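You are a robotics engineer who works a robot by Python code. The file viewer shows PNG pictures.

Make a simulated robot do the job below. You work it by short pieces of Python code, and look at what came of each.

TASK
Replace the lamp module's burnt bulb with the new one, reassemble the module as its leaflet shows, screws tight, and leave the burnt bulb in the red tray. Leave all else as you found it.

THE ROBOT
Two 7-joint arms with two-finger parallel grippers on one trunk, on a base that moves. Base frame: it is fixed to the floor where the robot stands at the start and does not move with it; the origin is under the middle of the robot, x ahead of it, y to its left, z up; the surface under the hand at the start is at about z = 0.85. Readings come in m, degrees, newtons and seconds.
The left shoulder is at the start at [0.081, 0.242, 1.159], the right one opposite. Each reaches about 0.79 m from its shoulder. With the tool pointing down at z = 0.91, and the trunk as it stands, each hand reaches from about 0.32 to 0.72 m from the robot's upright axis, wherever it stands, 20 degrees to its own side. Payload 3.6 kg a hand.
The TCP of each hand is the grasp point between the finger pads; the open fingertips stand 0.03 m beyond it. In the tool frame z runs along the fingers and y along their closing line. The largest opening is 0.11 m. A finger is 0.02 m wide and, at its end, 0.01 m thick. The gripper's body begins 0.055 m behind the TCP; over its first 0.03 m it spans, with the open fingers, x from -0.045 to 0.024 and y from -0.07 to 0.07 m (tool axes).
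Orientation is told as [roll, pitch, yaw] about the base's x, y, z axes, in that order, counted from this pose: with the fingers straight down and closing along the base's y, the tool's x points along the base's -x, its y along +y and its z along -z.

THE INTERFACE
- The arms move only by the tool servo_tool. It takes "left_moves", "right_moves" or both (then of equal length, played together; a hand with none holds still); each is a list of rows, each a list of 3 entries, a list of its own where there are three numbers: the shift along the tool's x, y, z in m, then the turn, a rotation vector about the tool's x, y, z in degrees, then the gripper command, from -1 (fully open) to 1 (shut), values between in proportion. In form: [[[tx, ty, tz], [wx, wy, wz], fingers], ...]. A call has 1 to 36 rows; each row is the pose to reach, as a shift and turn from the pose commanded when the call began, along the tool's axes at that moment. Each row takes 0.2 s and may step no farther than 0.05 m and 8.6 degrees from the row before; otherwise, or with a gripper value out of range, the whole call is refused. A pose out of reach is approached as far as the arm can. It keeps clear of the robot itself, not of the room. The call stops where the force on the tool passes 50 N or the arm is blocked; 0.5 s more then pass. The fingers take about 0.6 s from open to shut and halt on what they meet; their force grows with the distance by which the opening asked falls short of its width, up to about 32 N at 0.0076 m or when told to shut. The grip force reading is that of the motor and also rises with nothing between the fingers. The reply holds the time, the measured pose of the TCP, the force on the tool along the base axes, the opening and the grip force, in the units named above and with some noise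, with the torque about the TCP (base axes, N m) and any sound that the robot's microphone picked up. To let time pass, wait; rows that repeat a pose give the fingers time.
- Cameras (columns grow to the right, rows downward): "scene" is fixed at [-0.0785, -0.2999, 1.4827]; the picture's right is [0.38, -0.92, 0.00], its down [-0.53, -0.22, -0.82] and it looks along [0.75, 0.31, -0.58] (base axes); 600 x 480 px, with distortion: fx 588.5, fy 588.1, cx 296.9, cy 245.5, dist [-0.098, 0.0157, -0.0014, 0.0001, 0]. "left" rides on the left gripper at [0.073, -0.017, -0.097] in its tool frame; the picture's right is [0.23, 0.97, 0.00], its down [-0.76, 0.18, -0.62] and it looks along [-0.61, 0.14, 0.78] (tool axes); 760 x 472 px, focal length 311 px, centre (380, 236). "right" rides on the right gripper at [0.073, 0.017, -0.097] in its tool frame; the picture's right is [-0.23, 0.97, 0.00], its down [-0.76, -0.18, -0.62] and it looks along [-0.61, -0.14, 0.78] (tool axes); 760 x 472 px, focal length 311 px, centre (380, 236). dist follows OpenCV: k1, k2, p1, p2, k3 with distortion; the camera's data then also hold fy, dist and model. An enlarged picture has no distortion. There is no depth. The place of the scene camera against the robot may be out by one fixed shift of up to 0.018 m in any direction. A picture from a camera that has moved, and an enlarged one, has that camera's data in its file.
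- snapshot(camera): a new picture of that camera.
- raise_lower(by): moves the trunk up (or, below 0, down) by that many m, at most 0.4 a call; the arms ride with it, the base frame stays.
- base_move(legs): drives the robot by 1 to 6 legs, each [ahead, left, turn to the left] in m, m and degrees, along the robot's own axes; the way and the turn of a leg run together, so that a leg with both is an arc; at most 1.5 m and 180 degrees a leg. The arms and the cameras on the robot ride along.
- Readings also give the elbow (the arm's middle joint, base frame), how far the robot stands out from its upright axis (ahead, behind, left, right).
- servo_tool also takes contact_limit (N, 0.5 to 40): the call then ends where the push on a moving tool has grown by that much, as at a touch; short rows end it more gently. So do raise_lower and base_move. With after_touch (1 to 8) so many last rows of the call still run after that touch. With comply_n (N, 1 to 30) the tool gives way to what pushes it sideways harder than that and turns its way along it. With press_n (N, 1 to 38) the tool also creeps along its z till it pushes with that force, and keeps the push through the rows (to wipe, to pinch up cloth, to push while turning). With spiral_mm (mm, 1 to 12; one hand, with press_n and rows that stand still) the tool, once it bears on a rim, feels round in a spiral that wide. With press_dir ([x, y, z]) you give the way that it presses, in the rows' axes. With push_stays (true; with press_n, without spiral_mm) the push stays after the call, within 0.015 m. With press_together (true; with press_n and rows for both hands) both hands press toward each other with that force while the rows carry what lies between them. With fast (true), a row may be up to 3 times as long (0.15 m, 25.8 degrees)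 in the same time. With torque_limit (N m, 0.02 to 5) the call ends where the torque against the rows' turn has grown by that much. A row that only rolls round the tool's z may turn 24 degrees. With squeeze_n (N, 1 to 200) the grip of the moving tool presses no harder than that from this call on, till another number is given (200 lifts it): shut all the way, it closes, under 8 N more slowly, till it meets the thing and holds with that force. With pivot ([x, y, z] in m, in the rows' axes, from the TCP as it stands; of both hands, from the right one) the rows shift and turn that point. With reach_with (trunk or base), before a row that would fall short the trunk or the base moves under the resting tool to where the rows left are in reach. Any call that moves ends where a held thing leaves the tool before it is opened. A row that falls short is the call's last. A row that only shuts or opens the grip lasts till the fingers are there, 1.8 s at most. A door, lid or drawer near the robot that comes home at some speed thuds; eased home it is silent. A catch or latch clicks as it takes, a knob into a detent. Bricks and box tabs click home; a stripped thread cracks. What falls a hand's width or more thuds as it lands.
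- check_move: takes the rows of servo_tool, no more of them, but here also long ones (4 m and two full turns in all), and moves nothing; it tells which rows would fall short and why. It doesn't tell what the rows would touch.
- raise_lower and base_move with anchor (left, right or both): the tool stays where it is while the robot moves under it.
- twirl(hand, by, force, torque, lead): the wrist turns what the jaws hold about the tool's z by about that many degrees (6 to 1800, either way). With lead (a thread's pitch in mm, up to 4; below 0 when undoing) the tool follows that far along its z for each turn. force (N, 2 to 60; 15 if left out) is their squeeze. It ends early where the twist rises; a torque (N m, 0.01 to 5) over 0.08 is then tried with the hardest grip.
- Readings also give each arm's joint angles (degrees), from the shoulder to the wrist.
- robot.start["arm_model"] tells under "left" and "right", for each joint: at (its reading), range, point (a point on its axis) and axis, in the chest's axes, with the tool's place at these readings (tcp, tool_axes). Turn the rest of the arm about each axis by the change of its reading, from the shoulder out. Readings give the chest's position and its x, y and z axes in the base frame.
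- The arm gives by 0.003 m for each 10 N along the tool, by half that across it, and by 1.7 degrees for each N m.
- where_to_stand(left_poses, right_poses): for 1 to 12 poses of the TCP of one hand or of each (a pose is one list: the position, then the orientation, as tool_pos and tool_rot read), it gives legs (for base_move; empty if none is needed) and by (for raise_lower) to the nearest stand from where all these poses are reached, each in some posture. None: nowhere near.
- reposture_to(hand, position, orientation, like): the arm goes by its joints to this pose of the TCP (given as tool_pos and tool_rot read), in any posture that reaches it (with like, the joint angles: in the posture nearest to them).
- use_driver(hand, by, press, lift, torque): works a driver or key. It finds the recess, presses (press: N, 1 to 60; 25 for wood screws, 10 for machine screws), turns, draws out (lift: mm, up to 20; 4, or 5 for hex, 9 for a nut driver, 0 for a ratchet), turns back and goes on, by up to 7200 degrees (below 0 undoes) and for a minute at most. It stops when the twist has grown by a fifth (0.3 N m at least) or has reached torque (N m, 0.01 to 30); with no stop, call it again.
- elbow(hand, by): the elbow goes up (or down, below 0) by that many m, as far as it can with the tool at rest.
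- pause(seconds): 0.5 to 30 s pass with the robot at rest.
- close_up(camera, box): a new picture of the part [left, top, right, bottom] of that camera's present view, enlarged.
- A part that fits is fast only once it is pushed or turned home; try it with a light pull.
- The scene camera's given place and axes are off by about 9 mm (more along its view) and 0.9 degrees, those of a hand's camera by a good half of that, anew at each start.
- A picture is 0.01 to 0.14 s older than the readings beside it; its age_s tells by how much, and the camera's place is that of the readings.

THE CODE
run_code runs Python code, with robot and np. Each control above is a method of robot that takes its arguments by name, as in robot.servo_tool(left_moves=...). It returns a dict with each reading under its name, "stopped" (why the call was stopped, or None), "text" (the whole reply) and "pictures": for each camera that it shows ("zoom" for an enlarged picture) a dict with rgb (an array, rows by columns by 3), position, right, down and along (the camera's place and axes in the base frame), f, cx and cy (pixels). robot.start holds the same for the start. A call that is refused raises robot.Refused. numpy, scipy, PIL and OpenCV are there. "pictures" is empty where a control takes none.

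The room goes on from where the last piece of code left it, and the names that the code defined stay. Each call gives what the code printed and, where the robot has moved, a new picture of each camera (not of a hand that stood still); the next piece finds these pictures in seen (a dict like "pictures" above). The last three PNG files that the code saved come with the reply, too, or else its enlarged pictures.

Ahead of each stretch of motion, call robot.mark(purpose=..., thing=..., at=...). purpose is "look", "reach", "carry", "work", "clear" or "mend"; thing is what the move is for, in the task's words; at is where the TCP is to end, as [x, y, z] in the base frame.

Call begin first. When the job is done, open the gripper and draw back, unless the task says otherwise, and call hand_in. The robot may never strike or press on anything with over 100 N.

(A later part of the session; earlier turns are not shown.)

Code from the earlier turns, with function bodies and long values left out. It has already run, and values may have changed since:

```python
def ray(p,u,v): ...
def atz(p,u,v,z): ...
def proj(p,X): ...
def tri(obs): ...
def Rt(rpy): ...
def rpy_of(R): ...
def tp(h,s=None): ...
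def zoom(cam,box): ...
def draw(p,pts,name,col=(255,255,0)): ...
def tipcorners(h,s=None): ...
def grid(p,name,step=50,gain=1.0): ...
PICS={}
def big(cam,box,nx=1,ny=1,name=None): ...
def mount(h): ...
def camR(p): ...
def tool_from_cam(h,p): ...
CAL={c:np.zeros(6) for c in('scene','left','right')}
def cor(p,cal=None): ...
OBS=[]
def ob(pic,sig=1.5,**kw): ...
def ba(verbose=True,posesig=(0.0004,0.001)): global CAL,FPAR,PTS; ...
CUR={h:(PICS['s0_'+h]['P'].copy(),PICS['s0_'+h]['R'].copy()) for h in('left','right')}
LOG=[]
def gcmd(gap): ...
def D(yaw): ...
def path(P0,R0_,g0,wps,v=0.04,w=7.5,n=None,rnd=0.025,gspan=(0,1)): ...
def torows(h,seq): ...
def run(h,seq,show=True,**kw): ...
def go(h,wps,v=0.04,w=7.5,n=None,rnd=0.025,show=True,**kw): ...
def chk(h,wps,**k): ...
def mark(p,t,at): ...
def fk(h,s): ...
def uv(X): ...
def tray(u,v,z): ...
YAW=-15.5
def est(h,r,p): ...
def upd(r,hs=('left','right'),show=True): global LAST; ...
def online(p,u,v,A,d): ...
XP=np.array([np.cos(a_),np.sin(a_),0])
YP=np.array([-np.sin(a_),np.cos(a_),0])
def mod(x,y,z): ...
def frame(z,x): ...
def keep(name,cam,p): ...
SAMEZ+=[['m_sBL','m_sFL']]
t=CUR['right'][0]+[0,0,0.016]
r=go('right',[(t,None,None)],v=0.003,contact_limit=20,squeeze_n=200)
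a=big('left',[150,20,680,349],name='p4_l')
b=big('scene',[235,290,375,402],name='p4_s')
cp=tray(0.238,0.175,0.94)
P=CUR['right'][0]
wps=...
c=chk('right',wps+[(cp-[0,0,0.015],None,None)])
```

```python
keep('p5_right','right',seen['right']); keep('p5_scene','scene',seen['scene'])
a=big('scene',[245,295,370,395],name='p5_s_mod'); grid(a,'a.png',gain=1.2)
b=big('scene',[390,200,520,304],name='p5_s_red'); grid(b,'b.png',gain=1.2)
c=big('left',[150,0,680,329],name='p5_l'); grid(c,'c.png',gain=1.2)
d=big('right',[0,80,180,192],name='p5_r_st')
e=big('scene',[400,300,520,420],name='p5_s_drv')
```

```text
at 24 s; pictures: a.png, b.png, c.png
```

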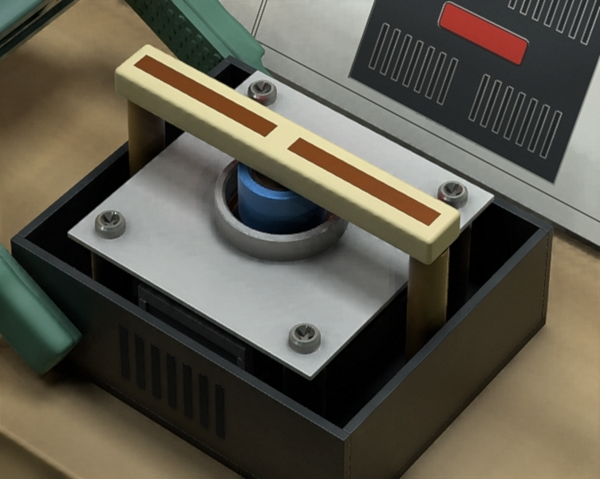

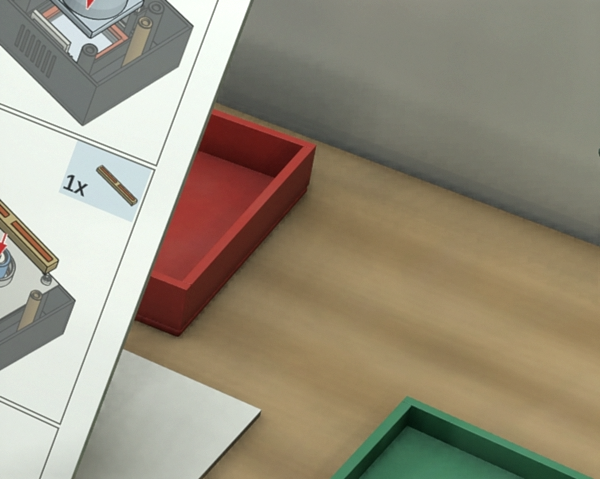

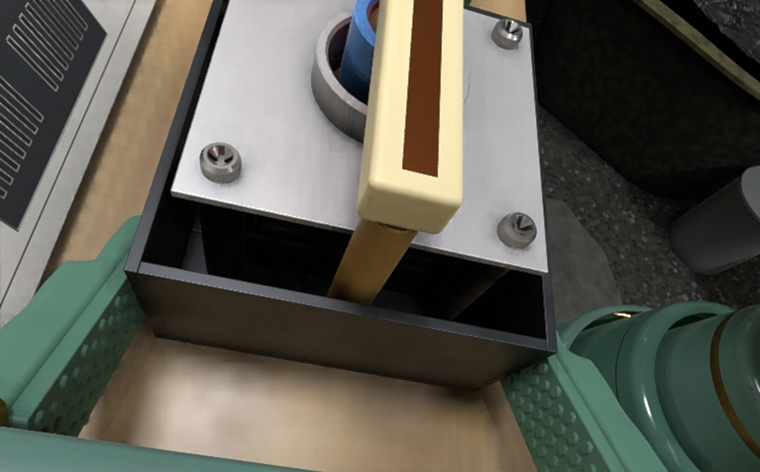

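```python
grid(PICS['p5_r_st'],'a.png',gain=1.5); grid(PICS['p5_s_drv'],'b.png',gain=1.3)
ob('p5_s_mod',b_FL=(132,63),b_BL=(149,54),b_FR=(430,226),b_BR=(442,213),pl_FL=(67,232),pl_FR=(311,377),pl_BR=(494,196),s_FL=(109,218),s_FR=(305,333),s_BR=(452,187),s_BL=(261,87),n_sFR=(346,437),n_sFL=(11,240),n_sBR=(553,223))
ob('p5_l',b_FL=(437,176),b_BL=(403,170),pl_FL=(548,272),pl_BL=(171,190),pl_FR=(531,23),s_FL=(520,226),s_BL=(219,157),s_FR=(509,30),n_sFL=(557,351),n_sBL=(124,270))
SAMEZ+=[['b_FL','b_BL','b_FR','b_BR'],['pl_FL','pl_FR','pl_BR','pl_BL'],['s_FL','s_FR','s_BR','s_BL'],['n_sFR','n_sFL','n_sBR','n_sBL']]
ba(False,posesig=(0.0007,0.0015))
def inm(X): d=np.array(X)-mod(0,0,0); return np.array([d@XP,d@YP,d[2]])
for k in PTS:
    if k[:2] in('b_','pl','s_','n_'): print(k,PTS[k],inm(PTS[k]))
q=cor(PICS['p5_s_red'])
for n,(u,v,z) in dict(near_b=(180,334,.85),far_b=(308,188,.85),foot=(260,411,.852),trBL=(407,397,.863)).items(): print(n,atz(q,u,v,z),inm(atz(q,u,v,z)))
print('rim',online(q,188,289,atz(q,180,334,.85),[0,0,1]))
r=go('right',[(cp-[0,0,0.018],None,None)],v=0.004,contact_limit=2.5)
```

```text
b_BL [ 0.4826 -0.0255  0.9305] [0.0033 0.0542 0.9305]
b_BR [ 0.4537 -0.1297  0.9307] [ 0.0032 -0.054   0.9307]
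b_FL [ 0.4772 -0.0239  0.9307] [-0.0024  0.0543  0.9307]
b_FR [ 0.4477 -0.1284  0.9307] [-0.0029 -0.0543  0.9307]
n_sBL [ 0.5312 -0.0311  0.8918] [0.0516 0.0618 0.8918]
n_sBR [ 0.4997 -0.1493  0.8918] [ 0.0528 -0.0606  0.8918]
n_sFL [ 0.4318 -0.0038  0.8918] [-0.0515  0.0614  0.8918]
n_sFR [ 0.4003 -0.1224  0.8918] [-0.0502 -0.0613  0.8918]
pl_BL [ 0.5201 -0.0453  0.9001] [0.0447 0.0451 0.9001]
pl_BR [ 0.4955 -0.1319  0.9001] [ 0.0441 -0.045   0.9001]
pl_FL [ 0.4342 -0.0216  0.9001] [-0.0445  0.045   0.9001]
pl_FR [ 0.4095 -0.1086  0.9003] [-0.045  -0.0455  0.9003]
s_BL [ 0.5096 -0.0513  0.9034] [0.0362 0.0365 0.9034]
s_BR [ 0.4912 -0.1202  0.9033] [ 0.0369 -0.0348  0.9033]
s_FL [ 0.4408 -0.0323  0.9033] [-0.0353  0.0364  0.9033]
s_FR [ 0.4215 -0.1014  0.903 ] [-0.0353 -0.0354  0.903 ]
near_b [ 0.7443 -0.1969  0.85  ] [ 0.3012 -0.041   0.85  ]
far_b [ 0.8602 -0.224   0.85  ] [ 0.4201 -0.0362  0.85  ]
foot [ 0.7078 -0.2345  0.852 ] [ 0.2761 -0.087   0.852 ]
trBL [ 0.7223 -0.2833  0.863 ] [ 0.3031 -0.1303  0.863 ]
rim [ 0.7443 -0.1969  0.8718]
right t 25.5 pos [ 0.5675 -0.416   0.9365] rpy [   0.3   -0.1 -106.9] F [-0.2, -0.5, -1.2] T [-0.04, 0.0, 0.02] gap 0.0135 gf 20.2 j [88.6, 54.5, -77.6, 73.7, -133.4, 110.8, -90.7]
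STOPPED: stopped in row 4 (right hand): the force on the tool changed by as much as was asked; the commanded pose now lies on the row's line, as far along as the tool got
  >> ["stopped in row 4 (right hand): the force on the tool changed by as much as was asked; the commanded pose now lies on the row's line, as far along as the tool got"]
at 26 s; pictures: scene, right, a.png, b.png
```

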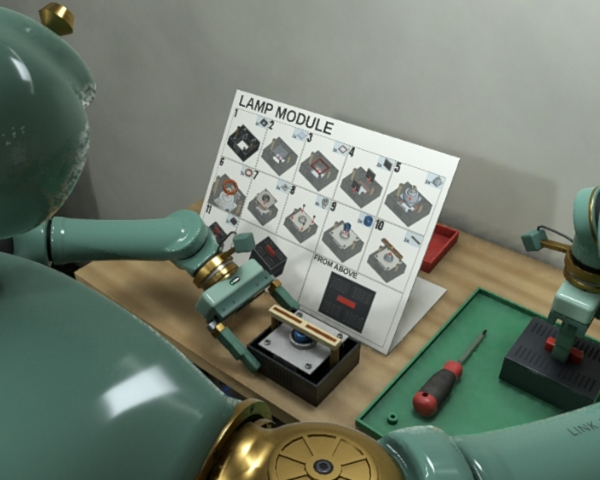

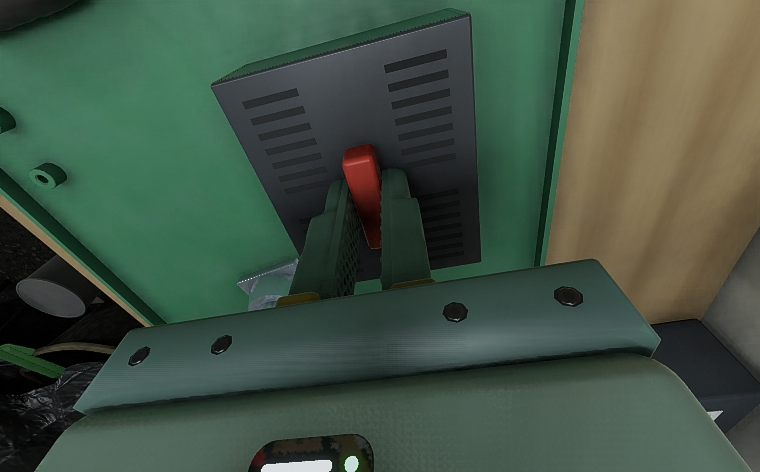

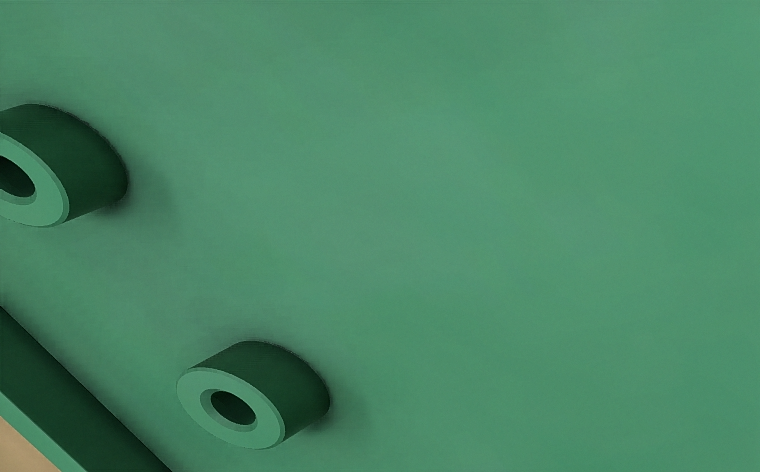

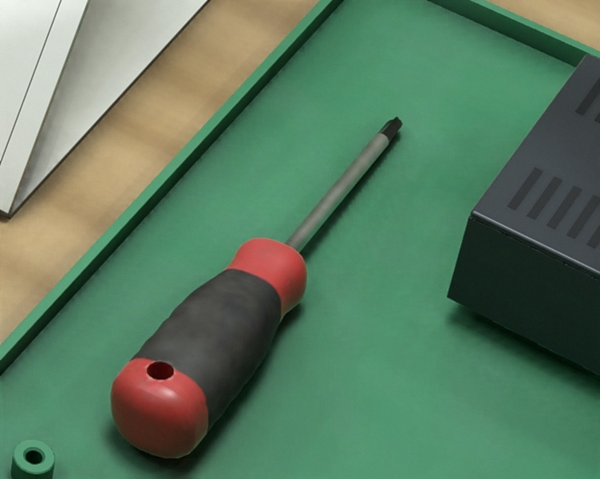

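```python
a=big('scene',[480,310,600,420],name='p6_s'); grid(a,'a.png',gain=1.8)
b=big('right',[190,0,500,190],name='p6_r'); grid(b,'b.png',gain=1.6)
print(LOG[-1])
```

```text
time: 25.5
left_tool_pos: [0.483, -0.0159, 0.8769]
left_tool_rot: [0.1, 59.9, 74.4]
left_ft_force: [-0.8, 0.0, -0.5]
left_torque: [0.14, 0.04, 0.04]
left_finger_gap: 0.1038
left_grip_force: 32.5
left_joint angles: [72.4, 27.2, -82.4, 81.8, 141.3, -61.0, 119.8]
left_elbow: [0.34, 0.3592, 1.0262]
right_tool_pos: [0.5673, -0.4156, 0.9361]
right_tool_rot: [0.2, -0.1, -106.9]
right_ft_force: [-0.2, -0.5, -1.2]
right_torque: [-0.04, 0.0, 0.02]
right_finger_gap: 0.0135
right_grip_force: 20.2
right_joint angles: [88.6, 54.5, -77.6, 73.7, -133.4, 110.8, -90.7]
right_elbow: [0.2843, -0.4766, 1.1248]
right joints allow a turn about the tool's z of: [280.0, -80.0]
trunk travel left (down, up): [-0.274, 0.489]
robot x, y, heading: [0.0033, 0.0002, -0.1]
stands out: [0.628, 0.27, 0.428, 0.546]
chest position: [0.0629, -0.0008, 1.161]
chest axes: [[0.9851, 0.0, -0.1722], [0.0, 1.0, 0.0002], [0.1722, -0.0002, 0.9851]]
stopped in row 4 (right hand): the force on the tool changed by as much as was asked; the commanded pose now lies on the row's line, as far along as the tool got
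at 26 s; pictures: a.png, b.png
```

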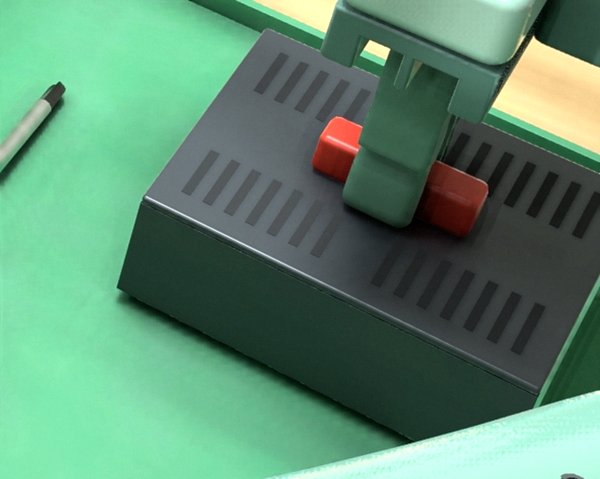

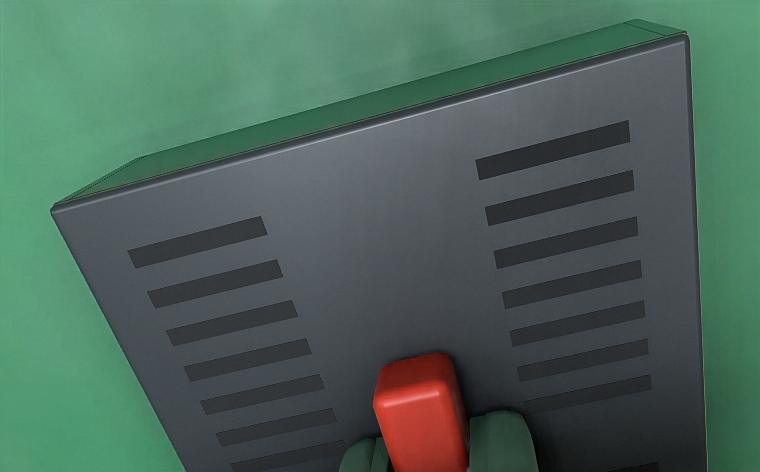

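```python
P=CUR['right'][0].copy()
r=go('right',[(P-[0,0,0.010],None,None)],v=0.0025,contact_limit=5)
```

```text
right t 26.8 pos [ 0.5675 -0.4166  0.9345] rpy [   0.3   -0.1 -106.9] F [0.5, -0.2, -1.3] T [-0.01, 0.0, -0.03] gap 0.0135 gf 20.2 j [88.5, 54.4, -77.6, 73.5, -133.3, 110.7, -90.6]
STOPPED: stopped in row 4 (right hand): the force on the tool changed by as much as was asked; the commanded pose now lies on the row's line, as far along as the tool got
  >> ["stopped in row 4 (right hand): the force on the tool changed by as much as was asked; the commanded pose now lies on the row's line, as far along as the tool got"]
at 27 s; pictures: scene
```

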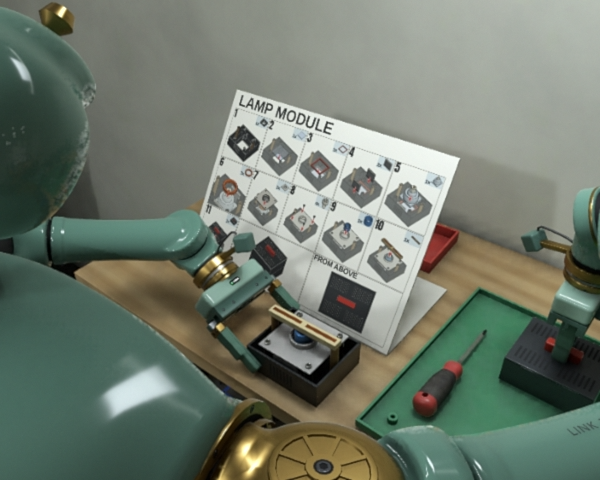

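```python
COVER_LAY=(CUR['right'][0].copy(),CUR['right'][1].copy())
P=CUR['right'][0].copy()
mark('clear','cover of the lamp module',P+[0,0,0.04])
run('right',[(P,CUR['right'][1],gcmd(0.032))],show=False)
hov=mod(0.0003,0,0.982)
mark('reach','contact bar',hov)
r=go('right',[(P+[0,0,0.05],None,None),(mod(0,-0.08,1.0),D(YAW-90),None),(hov,D(YAW-90),None)],rnd=0.025)
a=big('right',[230,20,560,290],name='p7_r'); grid(a,'a.png',gain=1.1)
b=big('scene',[480,310,600,420],name='p7_s'); grid(b,'b.png',gain=1.8)
```

```text
right t 30.7 pos [ 0.4638 -0.0737  0.979 ] rpy [  -0.2   -0.2 -105.6] F [-0.5, -0.5, 0.4] T [0.01, -0.01, -0.02] gap 0.0325 gf 0.1 j [90.4, 24.3, -76.4, 103.6, -141.0, 126.8, -41.8]
at 31 s; pictures: scene, right, a.png, b.png
```

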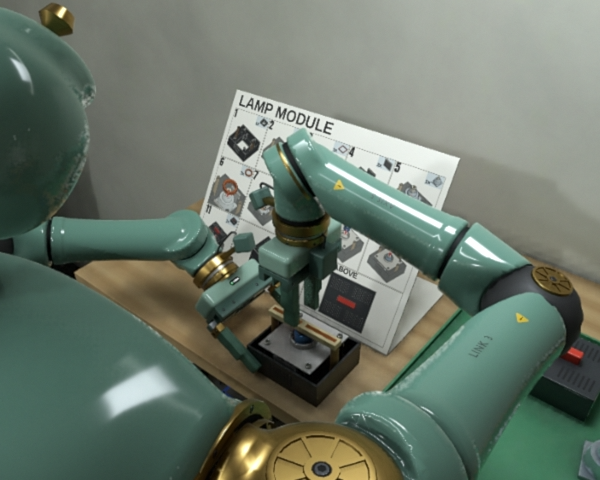

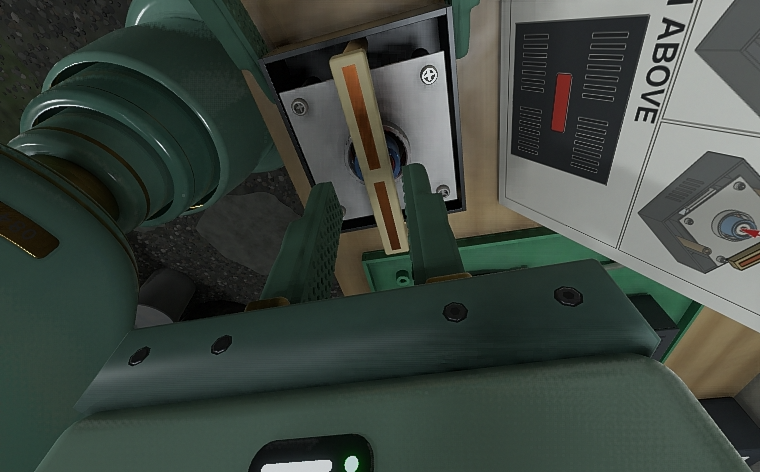

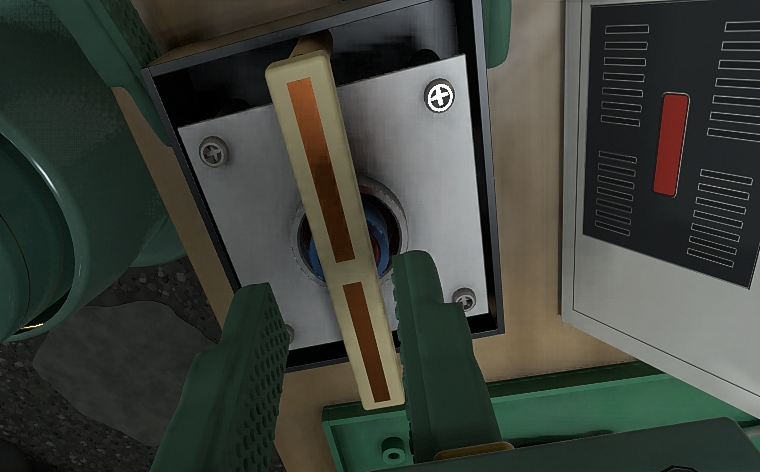

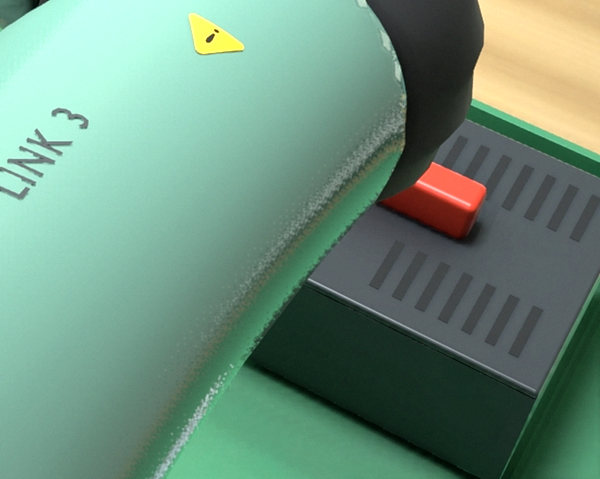

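```python
ob('p7_r',b_FL=(287,82),b_BL=(310,77),b_FR=(375,402),b_BR=(390,400),pl_FL=(178,128),pl_BL=(466,55),pl_BR=(487,313),s_FL=(212,152),s_BL=(440,97),s_BR=(465,301),n_sFL=(141,68),n_sBR=(505,334),trFL=(322,407),st1=(393,454))
ob('p5_r_st',st4=(233,407)); ob('p5_s_drv',st1=(34,456),dhole=(160,370))
ba(False,posesig=(0.0007,0.0015))
print(CAL)
for k in PTS:
    if k[:2] in('b_','pl','s_','n_','st'): print(k,PTS[k],inm(PTS[k]))
q=cor(PICS['p7_r']); zb=PTS['b_FL'][2]
cs=[atz(q,u,v,zb) for u,v in[(287,82),(310,77),(375,402),(390,400)]]; bc=np.mean(cs,0); print(bc,inm(bc))
g=np.array([bc[0],bc[1],zb-0.0072+0.03])
mark('reach','contact bar',g)
r=go('right',[(g,D(YAW-90),gcmd(0.026))],v=0.015)
a=big('left',[200,0,560,224],name='p8_l'); grid(a,'a.png',gain=1.2)
a=big('right',[230,20,560,290],name='p8_r'); grid(a,'b.png',gain=1.1)
```

```text
{'scene': array([ 0.0025, -0.0031, -0.0025, -0.0111, -0.0111,  0.0036]), 'left': array([-0.0024, -0.0035,  0.0072, -0.0016, -0.0027, -0.0018]), 'right': array([ 0.0041,  0.0012, -0.0044, -0.0014,  0.0015, -0.0018])}
b_BL [ 0.4821 -0.0259  0.9306] [0.0029 0.0536 0.9306]
b_BR [ 0.4533 -0.13    0.9308] [ 0.0029 -0.0544  0.9308]
b_FL [ 0.4766 -0.0242  0.9308] [-0.0028  0.0538  0.9308]
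b_FR [ 0.4476 -0.1285  0.9306] [-0.0029 -0.0545  0.9306]
n_sBL [ 0.5309 -0.0313  0.8921] [0.0514 0.0615 0.8921]
n_sBR [ 0.4986 -0.1502  0.8923] [ 0.052  -0.0618  0.8923]
n_sFL [ 0.4317 -0.0039  0.892 ] [-0.0516  0.0613  0.892 ]
n_sFR [ 0.3995 -0.1228  0.8921] [-0.0508 -0.0618  0.8921]
pl_BL [ 0.5199 -0.046   0.9   ] [0.0447 0.0444 0.9   ]
pl_BR [ 0.4955 -0.1323  0.9   ] [ 0.0442 -0.0453  0.9   ]
pl_FL [ 0.4338 -0.0219  0.9001] [-0.0448  0.0446  0.9001]
pl_FR [ 0.409  -0.1089  0.9003] [-0.0454 -0.0459  0.9003]
s_BL [ 0.5092 -0.0518  0.9035] [0.0359 0.0359 0.9035]
s_BR [ 0.4905 -0.1207  0.9035] [ 0.0363 -0.0355  0.9035]
s_FL [ 0.4402 -0.0325  0.9034] [-0.0357  0.0361  0.9034]
s_FR [ 0.421  -0.1017  0.9032] [-0.0357 -0.0358  0.9032]
st1 [ 0.4134 -0.2233  0.8623] [-0.0106 -0.155   0.8623]
st2 [ 0.4026 -0.2578  0.8622] [-0.0118 -0.1911  0.8622]
st3 [ 0.3919 -0.2922  0.8623] [-0.0129 -0.2271  0.8623]
st4 [ 0.3812 -0.3269  0.8623] [-0.0139 -0.2635  0.8623]
[ 0.4654 -0.0763  0.9308] [0.0002 0.0006 0.9308]
right t 32.0 pos [ 0.4655 -0.0775  0.9551] rpy [   0.1    0.2 -105.6] F [0.0, -0.2, 0.0] T [0.02, -0.03, 0.01] gap 0.0259 gf 0.0 j [87.5, 25.1, -77.3, 103.8, -142.4, 123.7, -40.9]
at 32 s; pictures: scene, right, a.png, b.png
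```

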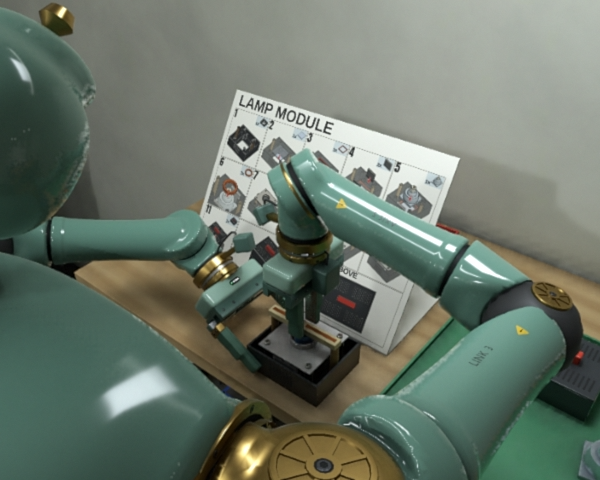

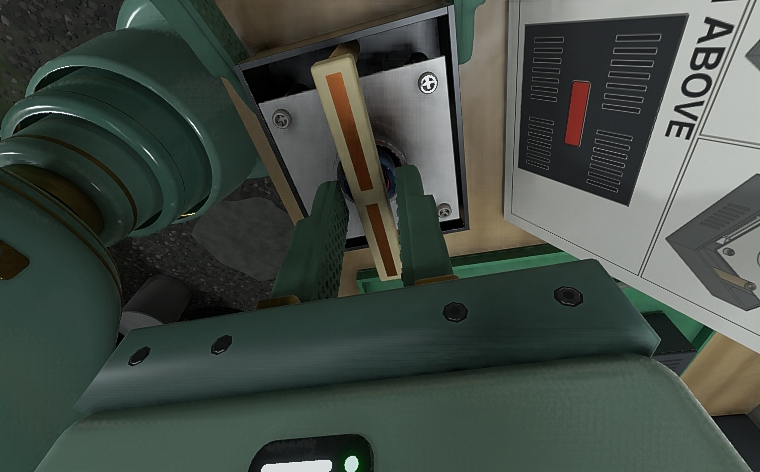

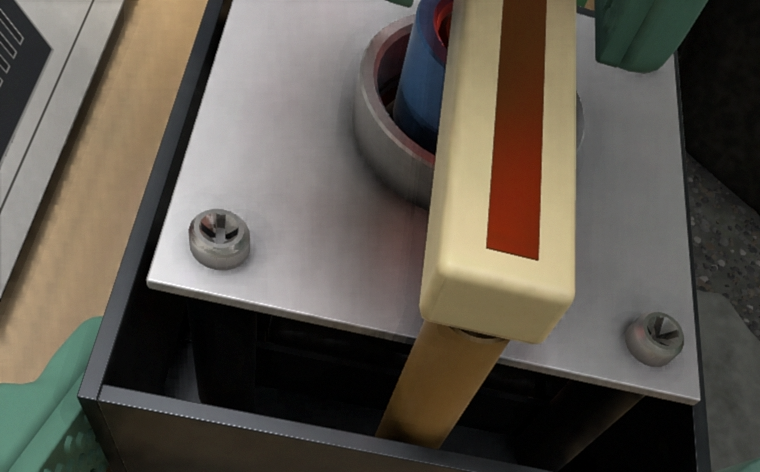

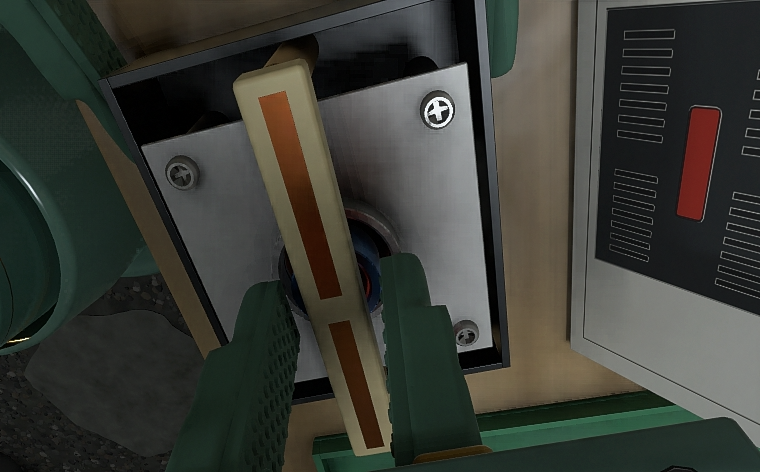

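```python
P,R=CUR['right']
mark('work','contact bar',P+[0,0,0.016])
r=run('right',[(P-[0,0,0.0015],R,gcmd(0.02)),(P-[0,0,0.0015],R,1.0)],squeeze_n=200)
if r['right_finger_gap']>0.008:
    BAR_GRIP=(CUR['right'][0].copy(),CUR['right'][1].copy())
    a=big('right',[230,20,560,290],name='p9_r')
    r=go('right',[(CUR['right'][0]+[0,0,0.016],None,None)],v=0.003,contact_limit=20)
    a=big('left',[200,0,560,224],name='p10_l'); grid(a,'a.png',gain=1.2)
    a=big('scene',[245,295,370,395],name='p10_s_mod'); grid(a,'b.png',gain=1.2)
```

```text
right t 32.7 pos [ 0.4654 -0.0774  0.9542] rpy [  -0.     0.2 -105.5] F [-1.6, -0.9, 1.0] T [-0.02, 0.02, 0.02] gap 0.0148 gf 31.9 j [87.4, 25.1, -77.3, 103.7, -142.4, 123.6, -41.0]
right t 34.4 pos [ 0.4665 -0.0797  0.9706] rpy [   0.1    0.2 -105.6] F [-0.1, -0.4, -0.8] T [0.0, -0.04, 0.0] gap 0.0148 gf 31.7 j [89.7, 25.4, -76.9, 103.8, -141.0, 125.0, -41.6]
  >> ['heard: pop']
at 34 s; pictures: scene, right, a.png, b.png
```

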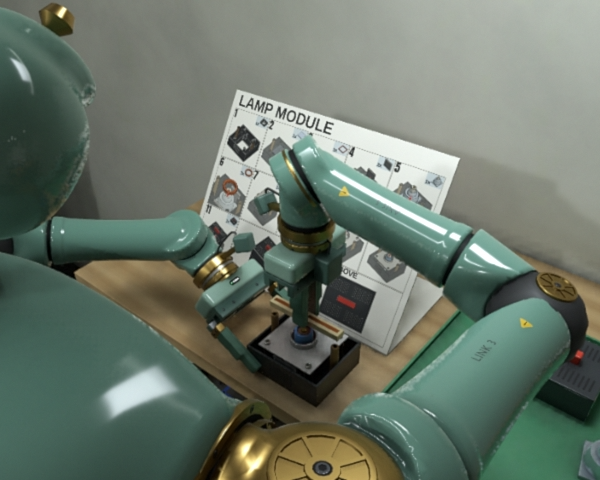

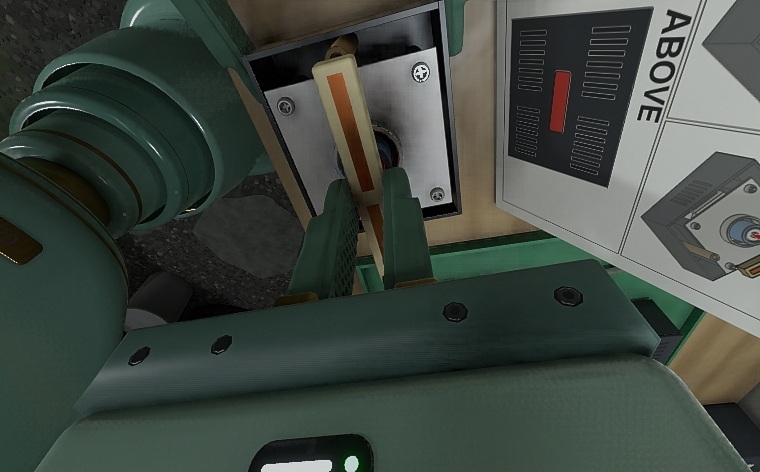

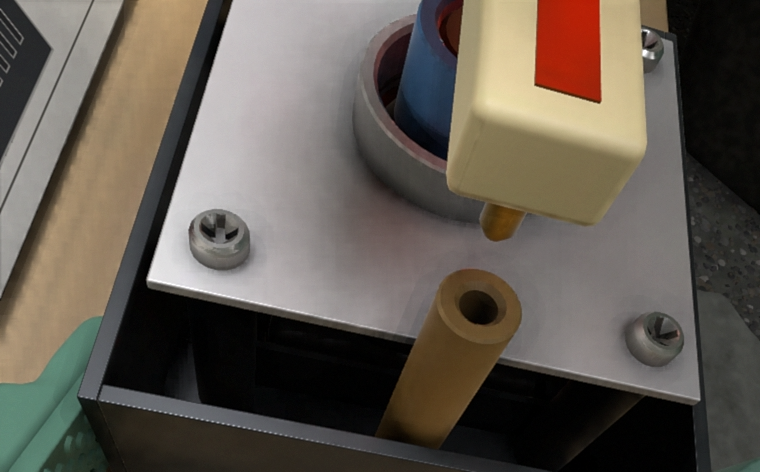

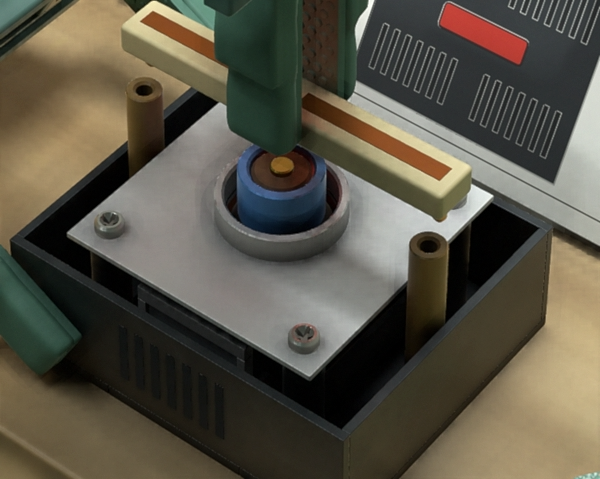

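```python
ob('p10_l',post_L=(479,305),pl_FL=(700,403),pl_BL=(147,283),s_BL=(219,228),s_FL=(660,329),n_sBL=(79,398))
ob('p10_s_mod',post_L=(144,90),post_R=(428,245),bulbtop=(282,165))
ob('p8_r',pl_FL=(140,146),pl_BL=(467,62),pl_BR=(492,347),s_FL=(180,173),s_BL=(437,111),s_BR=(467,335),n_sFL=(100,78),n_sBR=(510,366),trFL=(312,440),b_FL=(259,97),b_BL=(285,92),b_FR=(366,448),b_BR=(383,446))
OBS[:]=[o for o in OBS if o[1] not in('post_R','bulbtop')]
ba(False,posesig=(0.0007,0.0015))
q=cor(PICS['p10_s_mod']); zp=PTS['post_L'][2]
print('post L',inm(PTS['post_L']),'post R',inm(atz(q,428,245,zp)))
print('bulb top',inm(online(q,282,165,mod(0,0,0.9),[0,0,1])))
print('sleeve top front',inm(online(q,270,192,mod(-0.0095,-0.001,0.9),[0,0,1])))
print('pin tip',inm(online(q,441,222,atz(q,428,245,zp)+[0.001,-0.0023,0],[0,0,1])))
q5=cor(PICS['p5_r_st']); print('stand base',online(q5,283,381,PTS['st4'],[0,0,1]))
bp=tray(0.042,0.21,0.905)
P=CUR['right'][0]
wps=[(P+[0,0,0.012],None,None),(mod(-0.01,-0.07,0.985),D(YAW-80),None),(bp+[0,0,0.03],D(-19),None),(bp,D(-17.2),None)]
print(bp,chk('right',wps+[(bp-[0,0,0.015],None,None)]))
```

```text
post L [-0.0001  0.0518  0.9197] post R [-0.0004 -0.0525  0.9197]
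bulb top [0.     0.     0.9192]
sleeve top front [-0.0095 -0.001   0.9162]
pin tip [ 0.0012 -0.0545  0.9287]
stand base [ 0.3813 -0.3271  0.8535]
[ 0.368 -0.392  0.905] every row is in reach
at 34 s; pictures: scene
```

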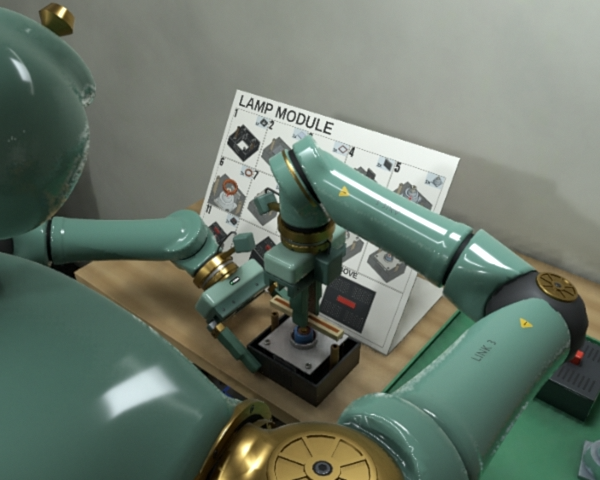

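```python
bp=tray(0.038,0.21,0.905)
wps=[(P+[0,0,0.012],None,None),(mod(-0.01,-0.07,0.985),D(YAW-80),None),(bp+[0,0,0.03],D(-19),None),(bp,D(-17.2),None)]
mark('carry','contact bar',bp-[0,0,0.008])
r=go('right',wps,rnd=0.015)
a=big('right',[180,40,580,290],name='p11_r'); grid(a,'a.png',gain=1.2)
a=big('left',[200,0,560,224],name='p11_l'); grid(a,'b.png',gain=1.2)
a=big('scene',[245,295,370,395],name='p11_s_mod'); grid(a,'c.png',gain=1.2)
```

```text
right t 37.8 pos [ 0.3661 -0.3903  0.9051] rpy [  0.    0.1 -17.2] F [-0.4, -0.1, 0.0] T [0.01, -0.01, 0.0] gap 0.0148 gf 32.0 j [86.1, 86.1, -88.8, 125.5, -127.2, 96.4, -152.0]
at 38 s; pictures: scene, right, a.png, b.png, c.png
```

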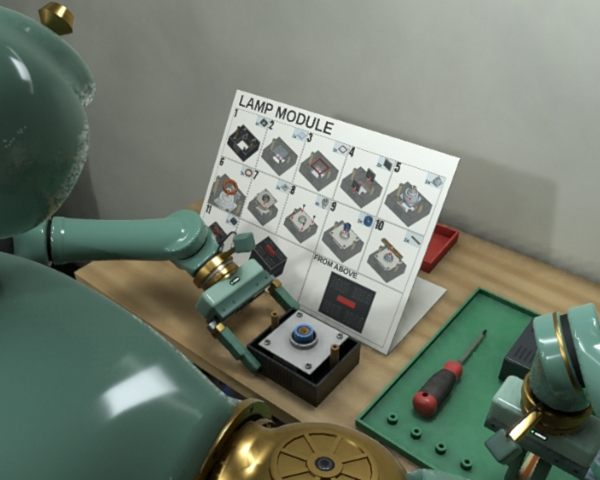

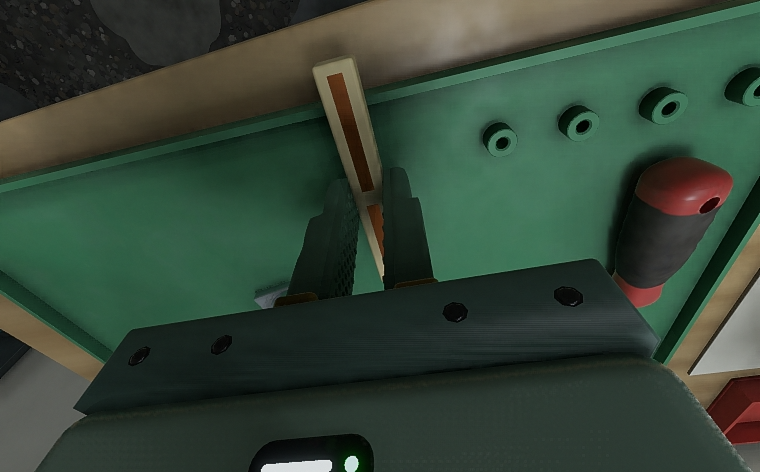

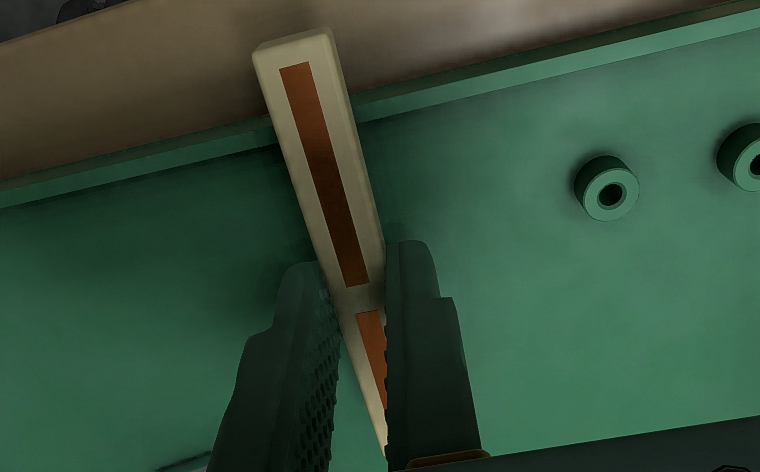

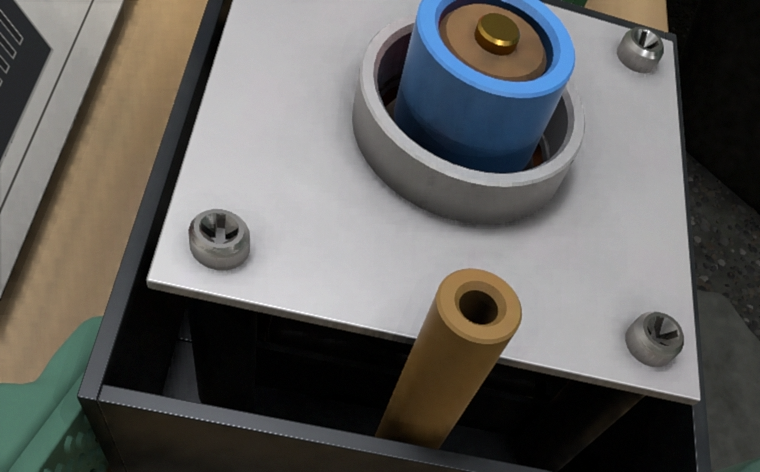

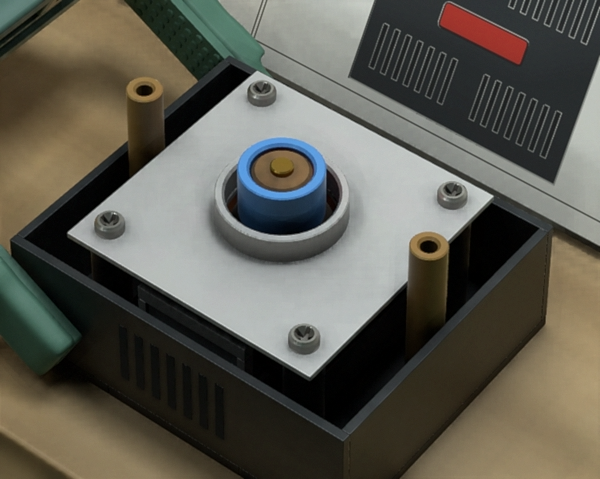

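```python
a=big('right',[470,60,700,203],name='p11_r_st'); grid(a,'a.png',gain=1.5)
a=big('scene',[370,395,480,480],name='p11_s_st'); grid(a,'b.png',gain=1.2)
big('right',[590,130,760,330],name='p11_r_drv')
big('right',[640,330,760,472],name='p11_r_red')
P=CUR['right'][0].copy()
r=go('right',[(P-[0,0,0.012],None,None)],v=0.003,contact_limit=3)
BAR_LAY=(CUR['right'][0].copy(),CUR['right'][1].copy())
P=CUR['right'][0].copy()
if r['stopped'] and abs(P[2]-0.8973)<0.004:
    mark('clear','contact bar',P+[0,0,0.04])
    run('right',[(P,CUR['right'][1],gcmd(0.034))],show=False)
    a=big('right',[180,20,580,270],name='p12_r'); grid(a,'c.png',gain=1.2)
```

```text
right t 39.4 pos [ 0.3659 -0.3903  0.8974] rpy [  0.1   0.1 -17.2] F [1.4, -0.6, 0.1] T [0.0, 0.03, 0.02] gap 0.0148 gf 32.0 j [85.1, 85.9, -89.2, 125.3, -127.5, 94.9, -151.1]
STOPPED: stopped in row 5 (right hand): the force on the tool changed by as much as was asked; the commanded pose now lies on the row's line, as far along as the tool got
  >> ["stopped in row 5 (right hand): the force on the tool changed by as much as was asked; the commanded pose now lies on the row's line, as far along as the tool got"]
at 40 s; pictures: scene, right, a.png, b.png, c.png
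```

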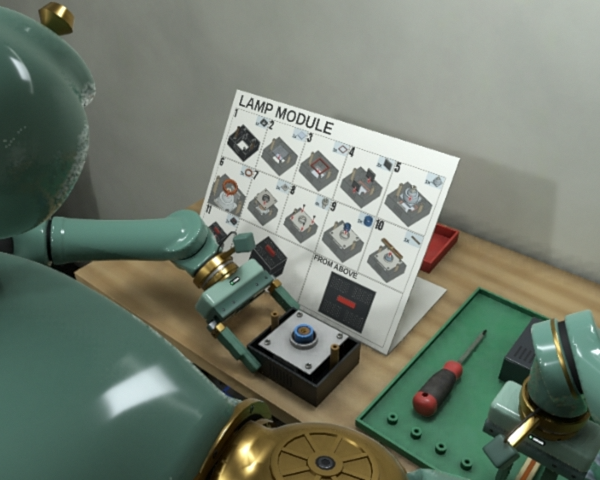

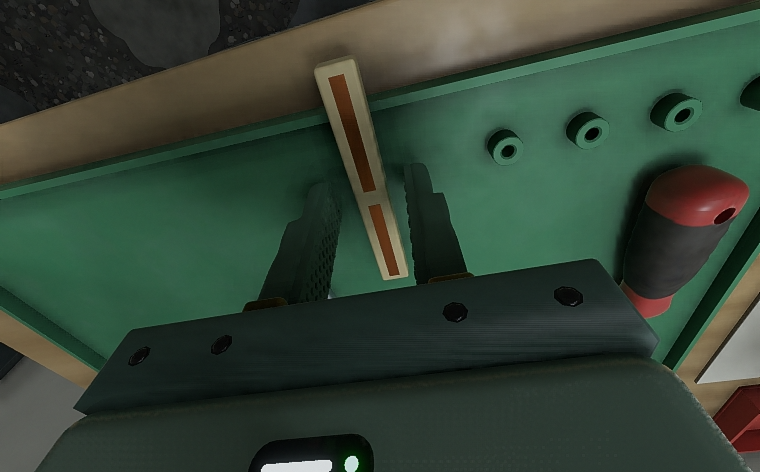

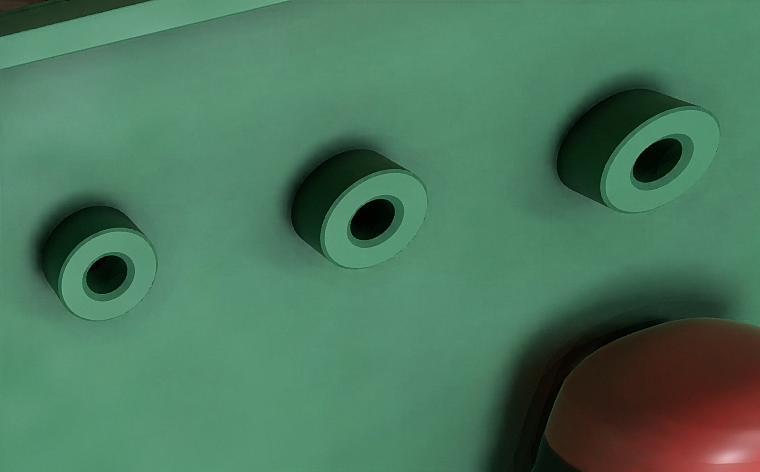

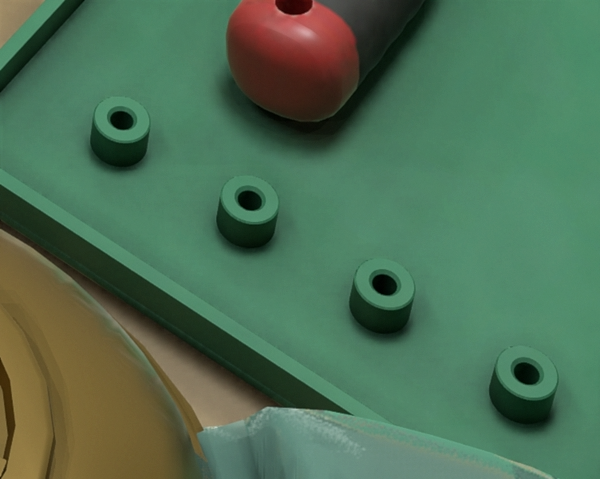

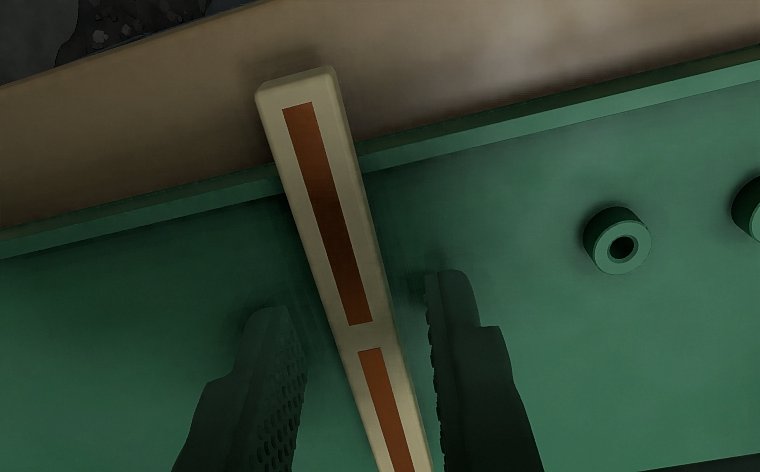

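```python
ob('p11_r_st',st4=(108,275),st3=(375,219),st2=(660,160)); ob('p11_s_st',st1=(121,117),st2=(249,198),st3=(384,282),st4=(525,370))
ob('p11_l',bulbtop=(497,31)); ob('p11_s_mod',bulbtop=(282,165),post_L=(145,89))
ba(False,posesig=(0.0007,0.0015)); print(CAL); print(inm(PTS['bulbtop']),[PTS['st%d'%i] for i in(1,2,3,4)])
P=CUR['right'][0].copy()
hov=mod(0,-0.0005,0.962)
mark('reach','blue sleeve',hov)
r=go('right',[(P+[0,0,0.05],None,None),(mod(-0.005,-0.12,0.985),None,gcmd(0.038)),(mod(0,-0.03,0.985),D(YAW),None),(hov,D(YAW),None)],rnd=0.02)
a=big('right',[240,60,520,234],name='p13_r'); grid(a,'a.png',gain=1.2)
```

```text
{'scene': array([ 0.0014, -0.0037, -0.0036, -0.0116, -0.0096,  0.0033]), 'left': array([-0.0022, -0.0035,  0.0071, -0.0021, -0.0039, -0.0016]), 'right': array([ 0.0041,  0.001 , -0.0045, -0.0028,  0.0013, -0.0019])}
[ 0.0003 -0.0001  0.919 ] [array([ 0.4134, -0.2235,  0.8624]), array([ 0.4026, -0.2577,  0.8623]), array([ 0.3918, -0.2922,  0.8624]), array([ 0.3811, -0.3267,  0.8624])]
right t 42.5 pos [ 0.4644 -0.0768  0.9637] rpy [ -0.3  -0.  -15.3] F [-0.1, 0.1, 0.5] T [0.01, 0.02, 0.03] gap 0.0375 gf 0.0 j [94.6, 25.6, -84.4, 103.7, -132.6, 116.2, -125.9]
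at 43 s; pictures: scene, right, a.png
```

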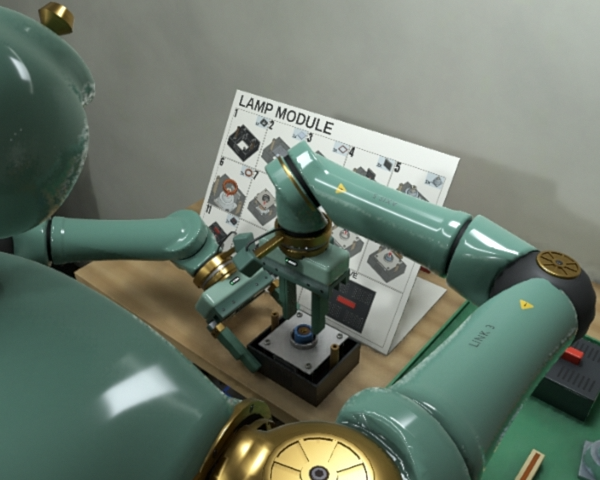

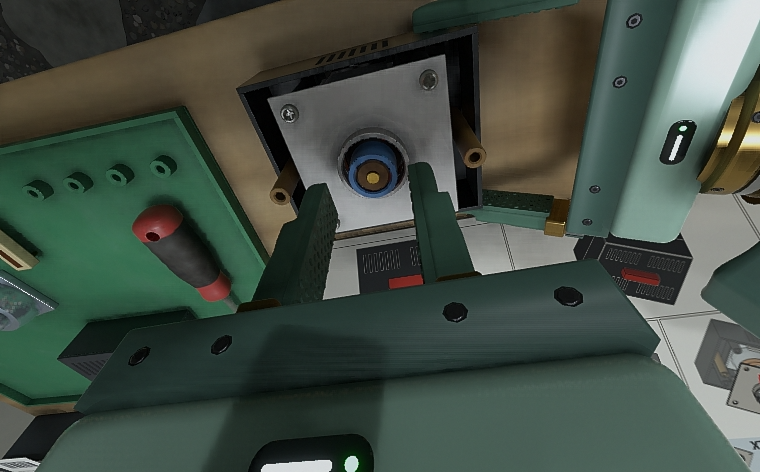

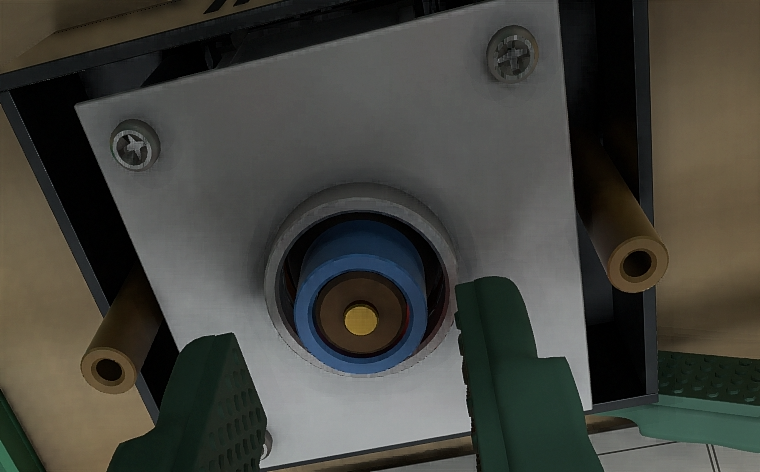

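```python
ob('p13_r',bulbtop=(360,319),post_L=(637,264),post_R=(108,370),s_FR=(133,148),s_FL=(513,55),pl_FR=(74,105),pl_BL=(592,409),n_sBL=(658,401))
ob('p11_s_mod',post_R=(428,245))
SAMEZ.append(['post_L','post_R'])
ba(False,posesig=(0.0007,0.0015)); print(CAL)
for k in('bulbtop','post_L','post_R','s_FL','s_FR','s_BL','s_BR'): print(k,inm(PTS[k]))
big('right',[110,170,270,330],name='p13_r_drv')
q=cor(PICS['p13_r']); c=atz(q,360,319,PTS['bulbtop'][2]); print(inm(c))
def circ(p,pts,z):
    X=np.array([atz(p,u,v,z)[:2] for u,v in pts]); A=np.c_[2*X,np.ones(len(X))]; s=np.linalg.lstsq(A,(X**2).sum(1),rcond=None)[0]
    return np.array([s[0],s[1],z]),np.sqrt(s[2]+s[0]**2+s[1]**2)
for z in(0.905,0.907,0.909):
    cc,rr=circ(q,[(265,285),(360,194),(455,268),(360,377),(290,220)],z); print('collar',inm(cc),rr)
g=np.array([c[0],c[1],0.9398])
mark('reach','blue sleeve',g)
r=go('right',[(g,D(YAW),gcmd(0.032))],v=0.012)
mark('work','blue sleeve',g+[0,0,0.02])
r=run('right',[(*CUR['right'],1.0)],squeeze_n=15)
SLV_GRIP=(CUR['right'][0].copy(),CUR['right'][1].copy())
a=big('right',[240,60,520,234],name='p14_r'); grid(a,'a.png',gain=1.2)
if 0.015<r['right_finger_gap']<0.027:
    r=go('right',[(CUR['right'][0]+[0,0,0.022],None,None)],v=0.005,contact_limit=12)
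    a=big('scene',[245,295,370,395],name='p15_s_mod'); grid(a,'b.png',gain=1.2)
```

```text
{'scene': array([ 0.0011, -0.0044, -0.0036, -0.0125, -0.0094,  0.0034]), 'left': array([-0.002 , -0.0037,  0.0069, -0.0044, -0.0053, -0.0023]), 'right': array([ 0.0042,  0.0012, -0.0046, -0.002 ,  0.0007, -0.0021])}
bulbtop [ 0.0001 -0.0004  0.9191]
post_L [-0.0001  0.0519  0.9196]
post_R [-0.0001 -0.0525  0.9196]
s_FL [-0.0359  0.0356  0.9034]
s_FR [-0.0357 -0.036   0.9031]
s_BL [0.0358 0.0356 0.9036]
s_BR [ 0.0363 -0.0359  0.9035]
[ 0.0001 -0.0001  0.9191]
collar [ 0.0014 -0.0006  0.905 ] 0.020201639829401354
collar [ 0.0005 -0.0003  0.907 ] 0.019948990461339154
collar [-0.0005 -0.0001  0.909 ] 0.019696341093280105
right t 43.8 pos [ 0.4646 -0.0768  0.939 ] rpy [  0.2  -0.3 -15.8] F [0.7, -0.1, 0.6] T [-0.01, 0.0, -0.01] gap 0.0318 gf 0.1 j [91.7, 26.0, -85.4, 103.8, -134.3, 113.1, -124.1]
right t 44.9 pos [ 0.4653 -0.0775  0.9388] rpy [  0.1  -0.2 -15.8] F [-0.2, -0.4, 0.2] T [0.03, -0.01, 0.0] gap 0.0254 gf 16.0 j [91.9, 25.8, -85.5, 103.4, -134.1, 113.2, -124.4]
right t 46.4 pos [ 0.4648 -0.0766  0.961 ] rpy [  0.1  -0.1 -15.8] F [-0.3, 0.6, 0.5] T [0.0, -0.01, 0.0] gap 0.0254 gf 15.4 j [94.5, 25.8, -84.8, 103.7, -132.3, 115.0, -124.9]
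at 46 s; pictures: scene, right, a.png, b.png
```

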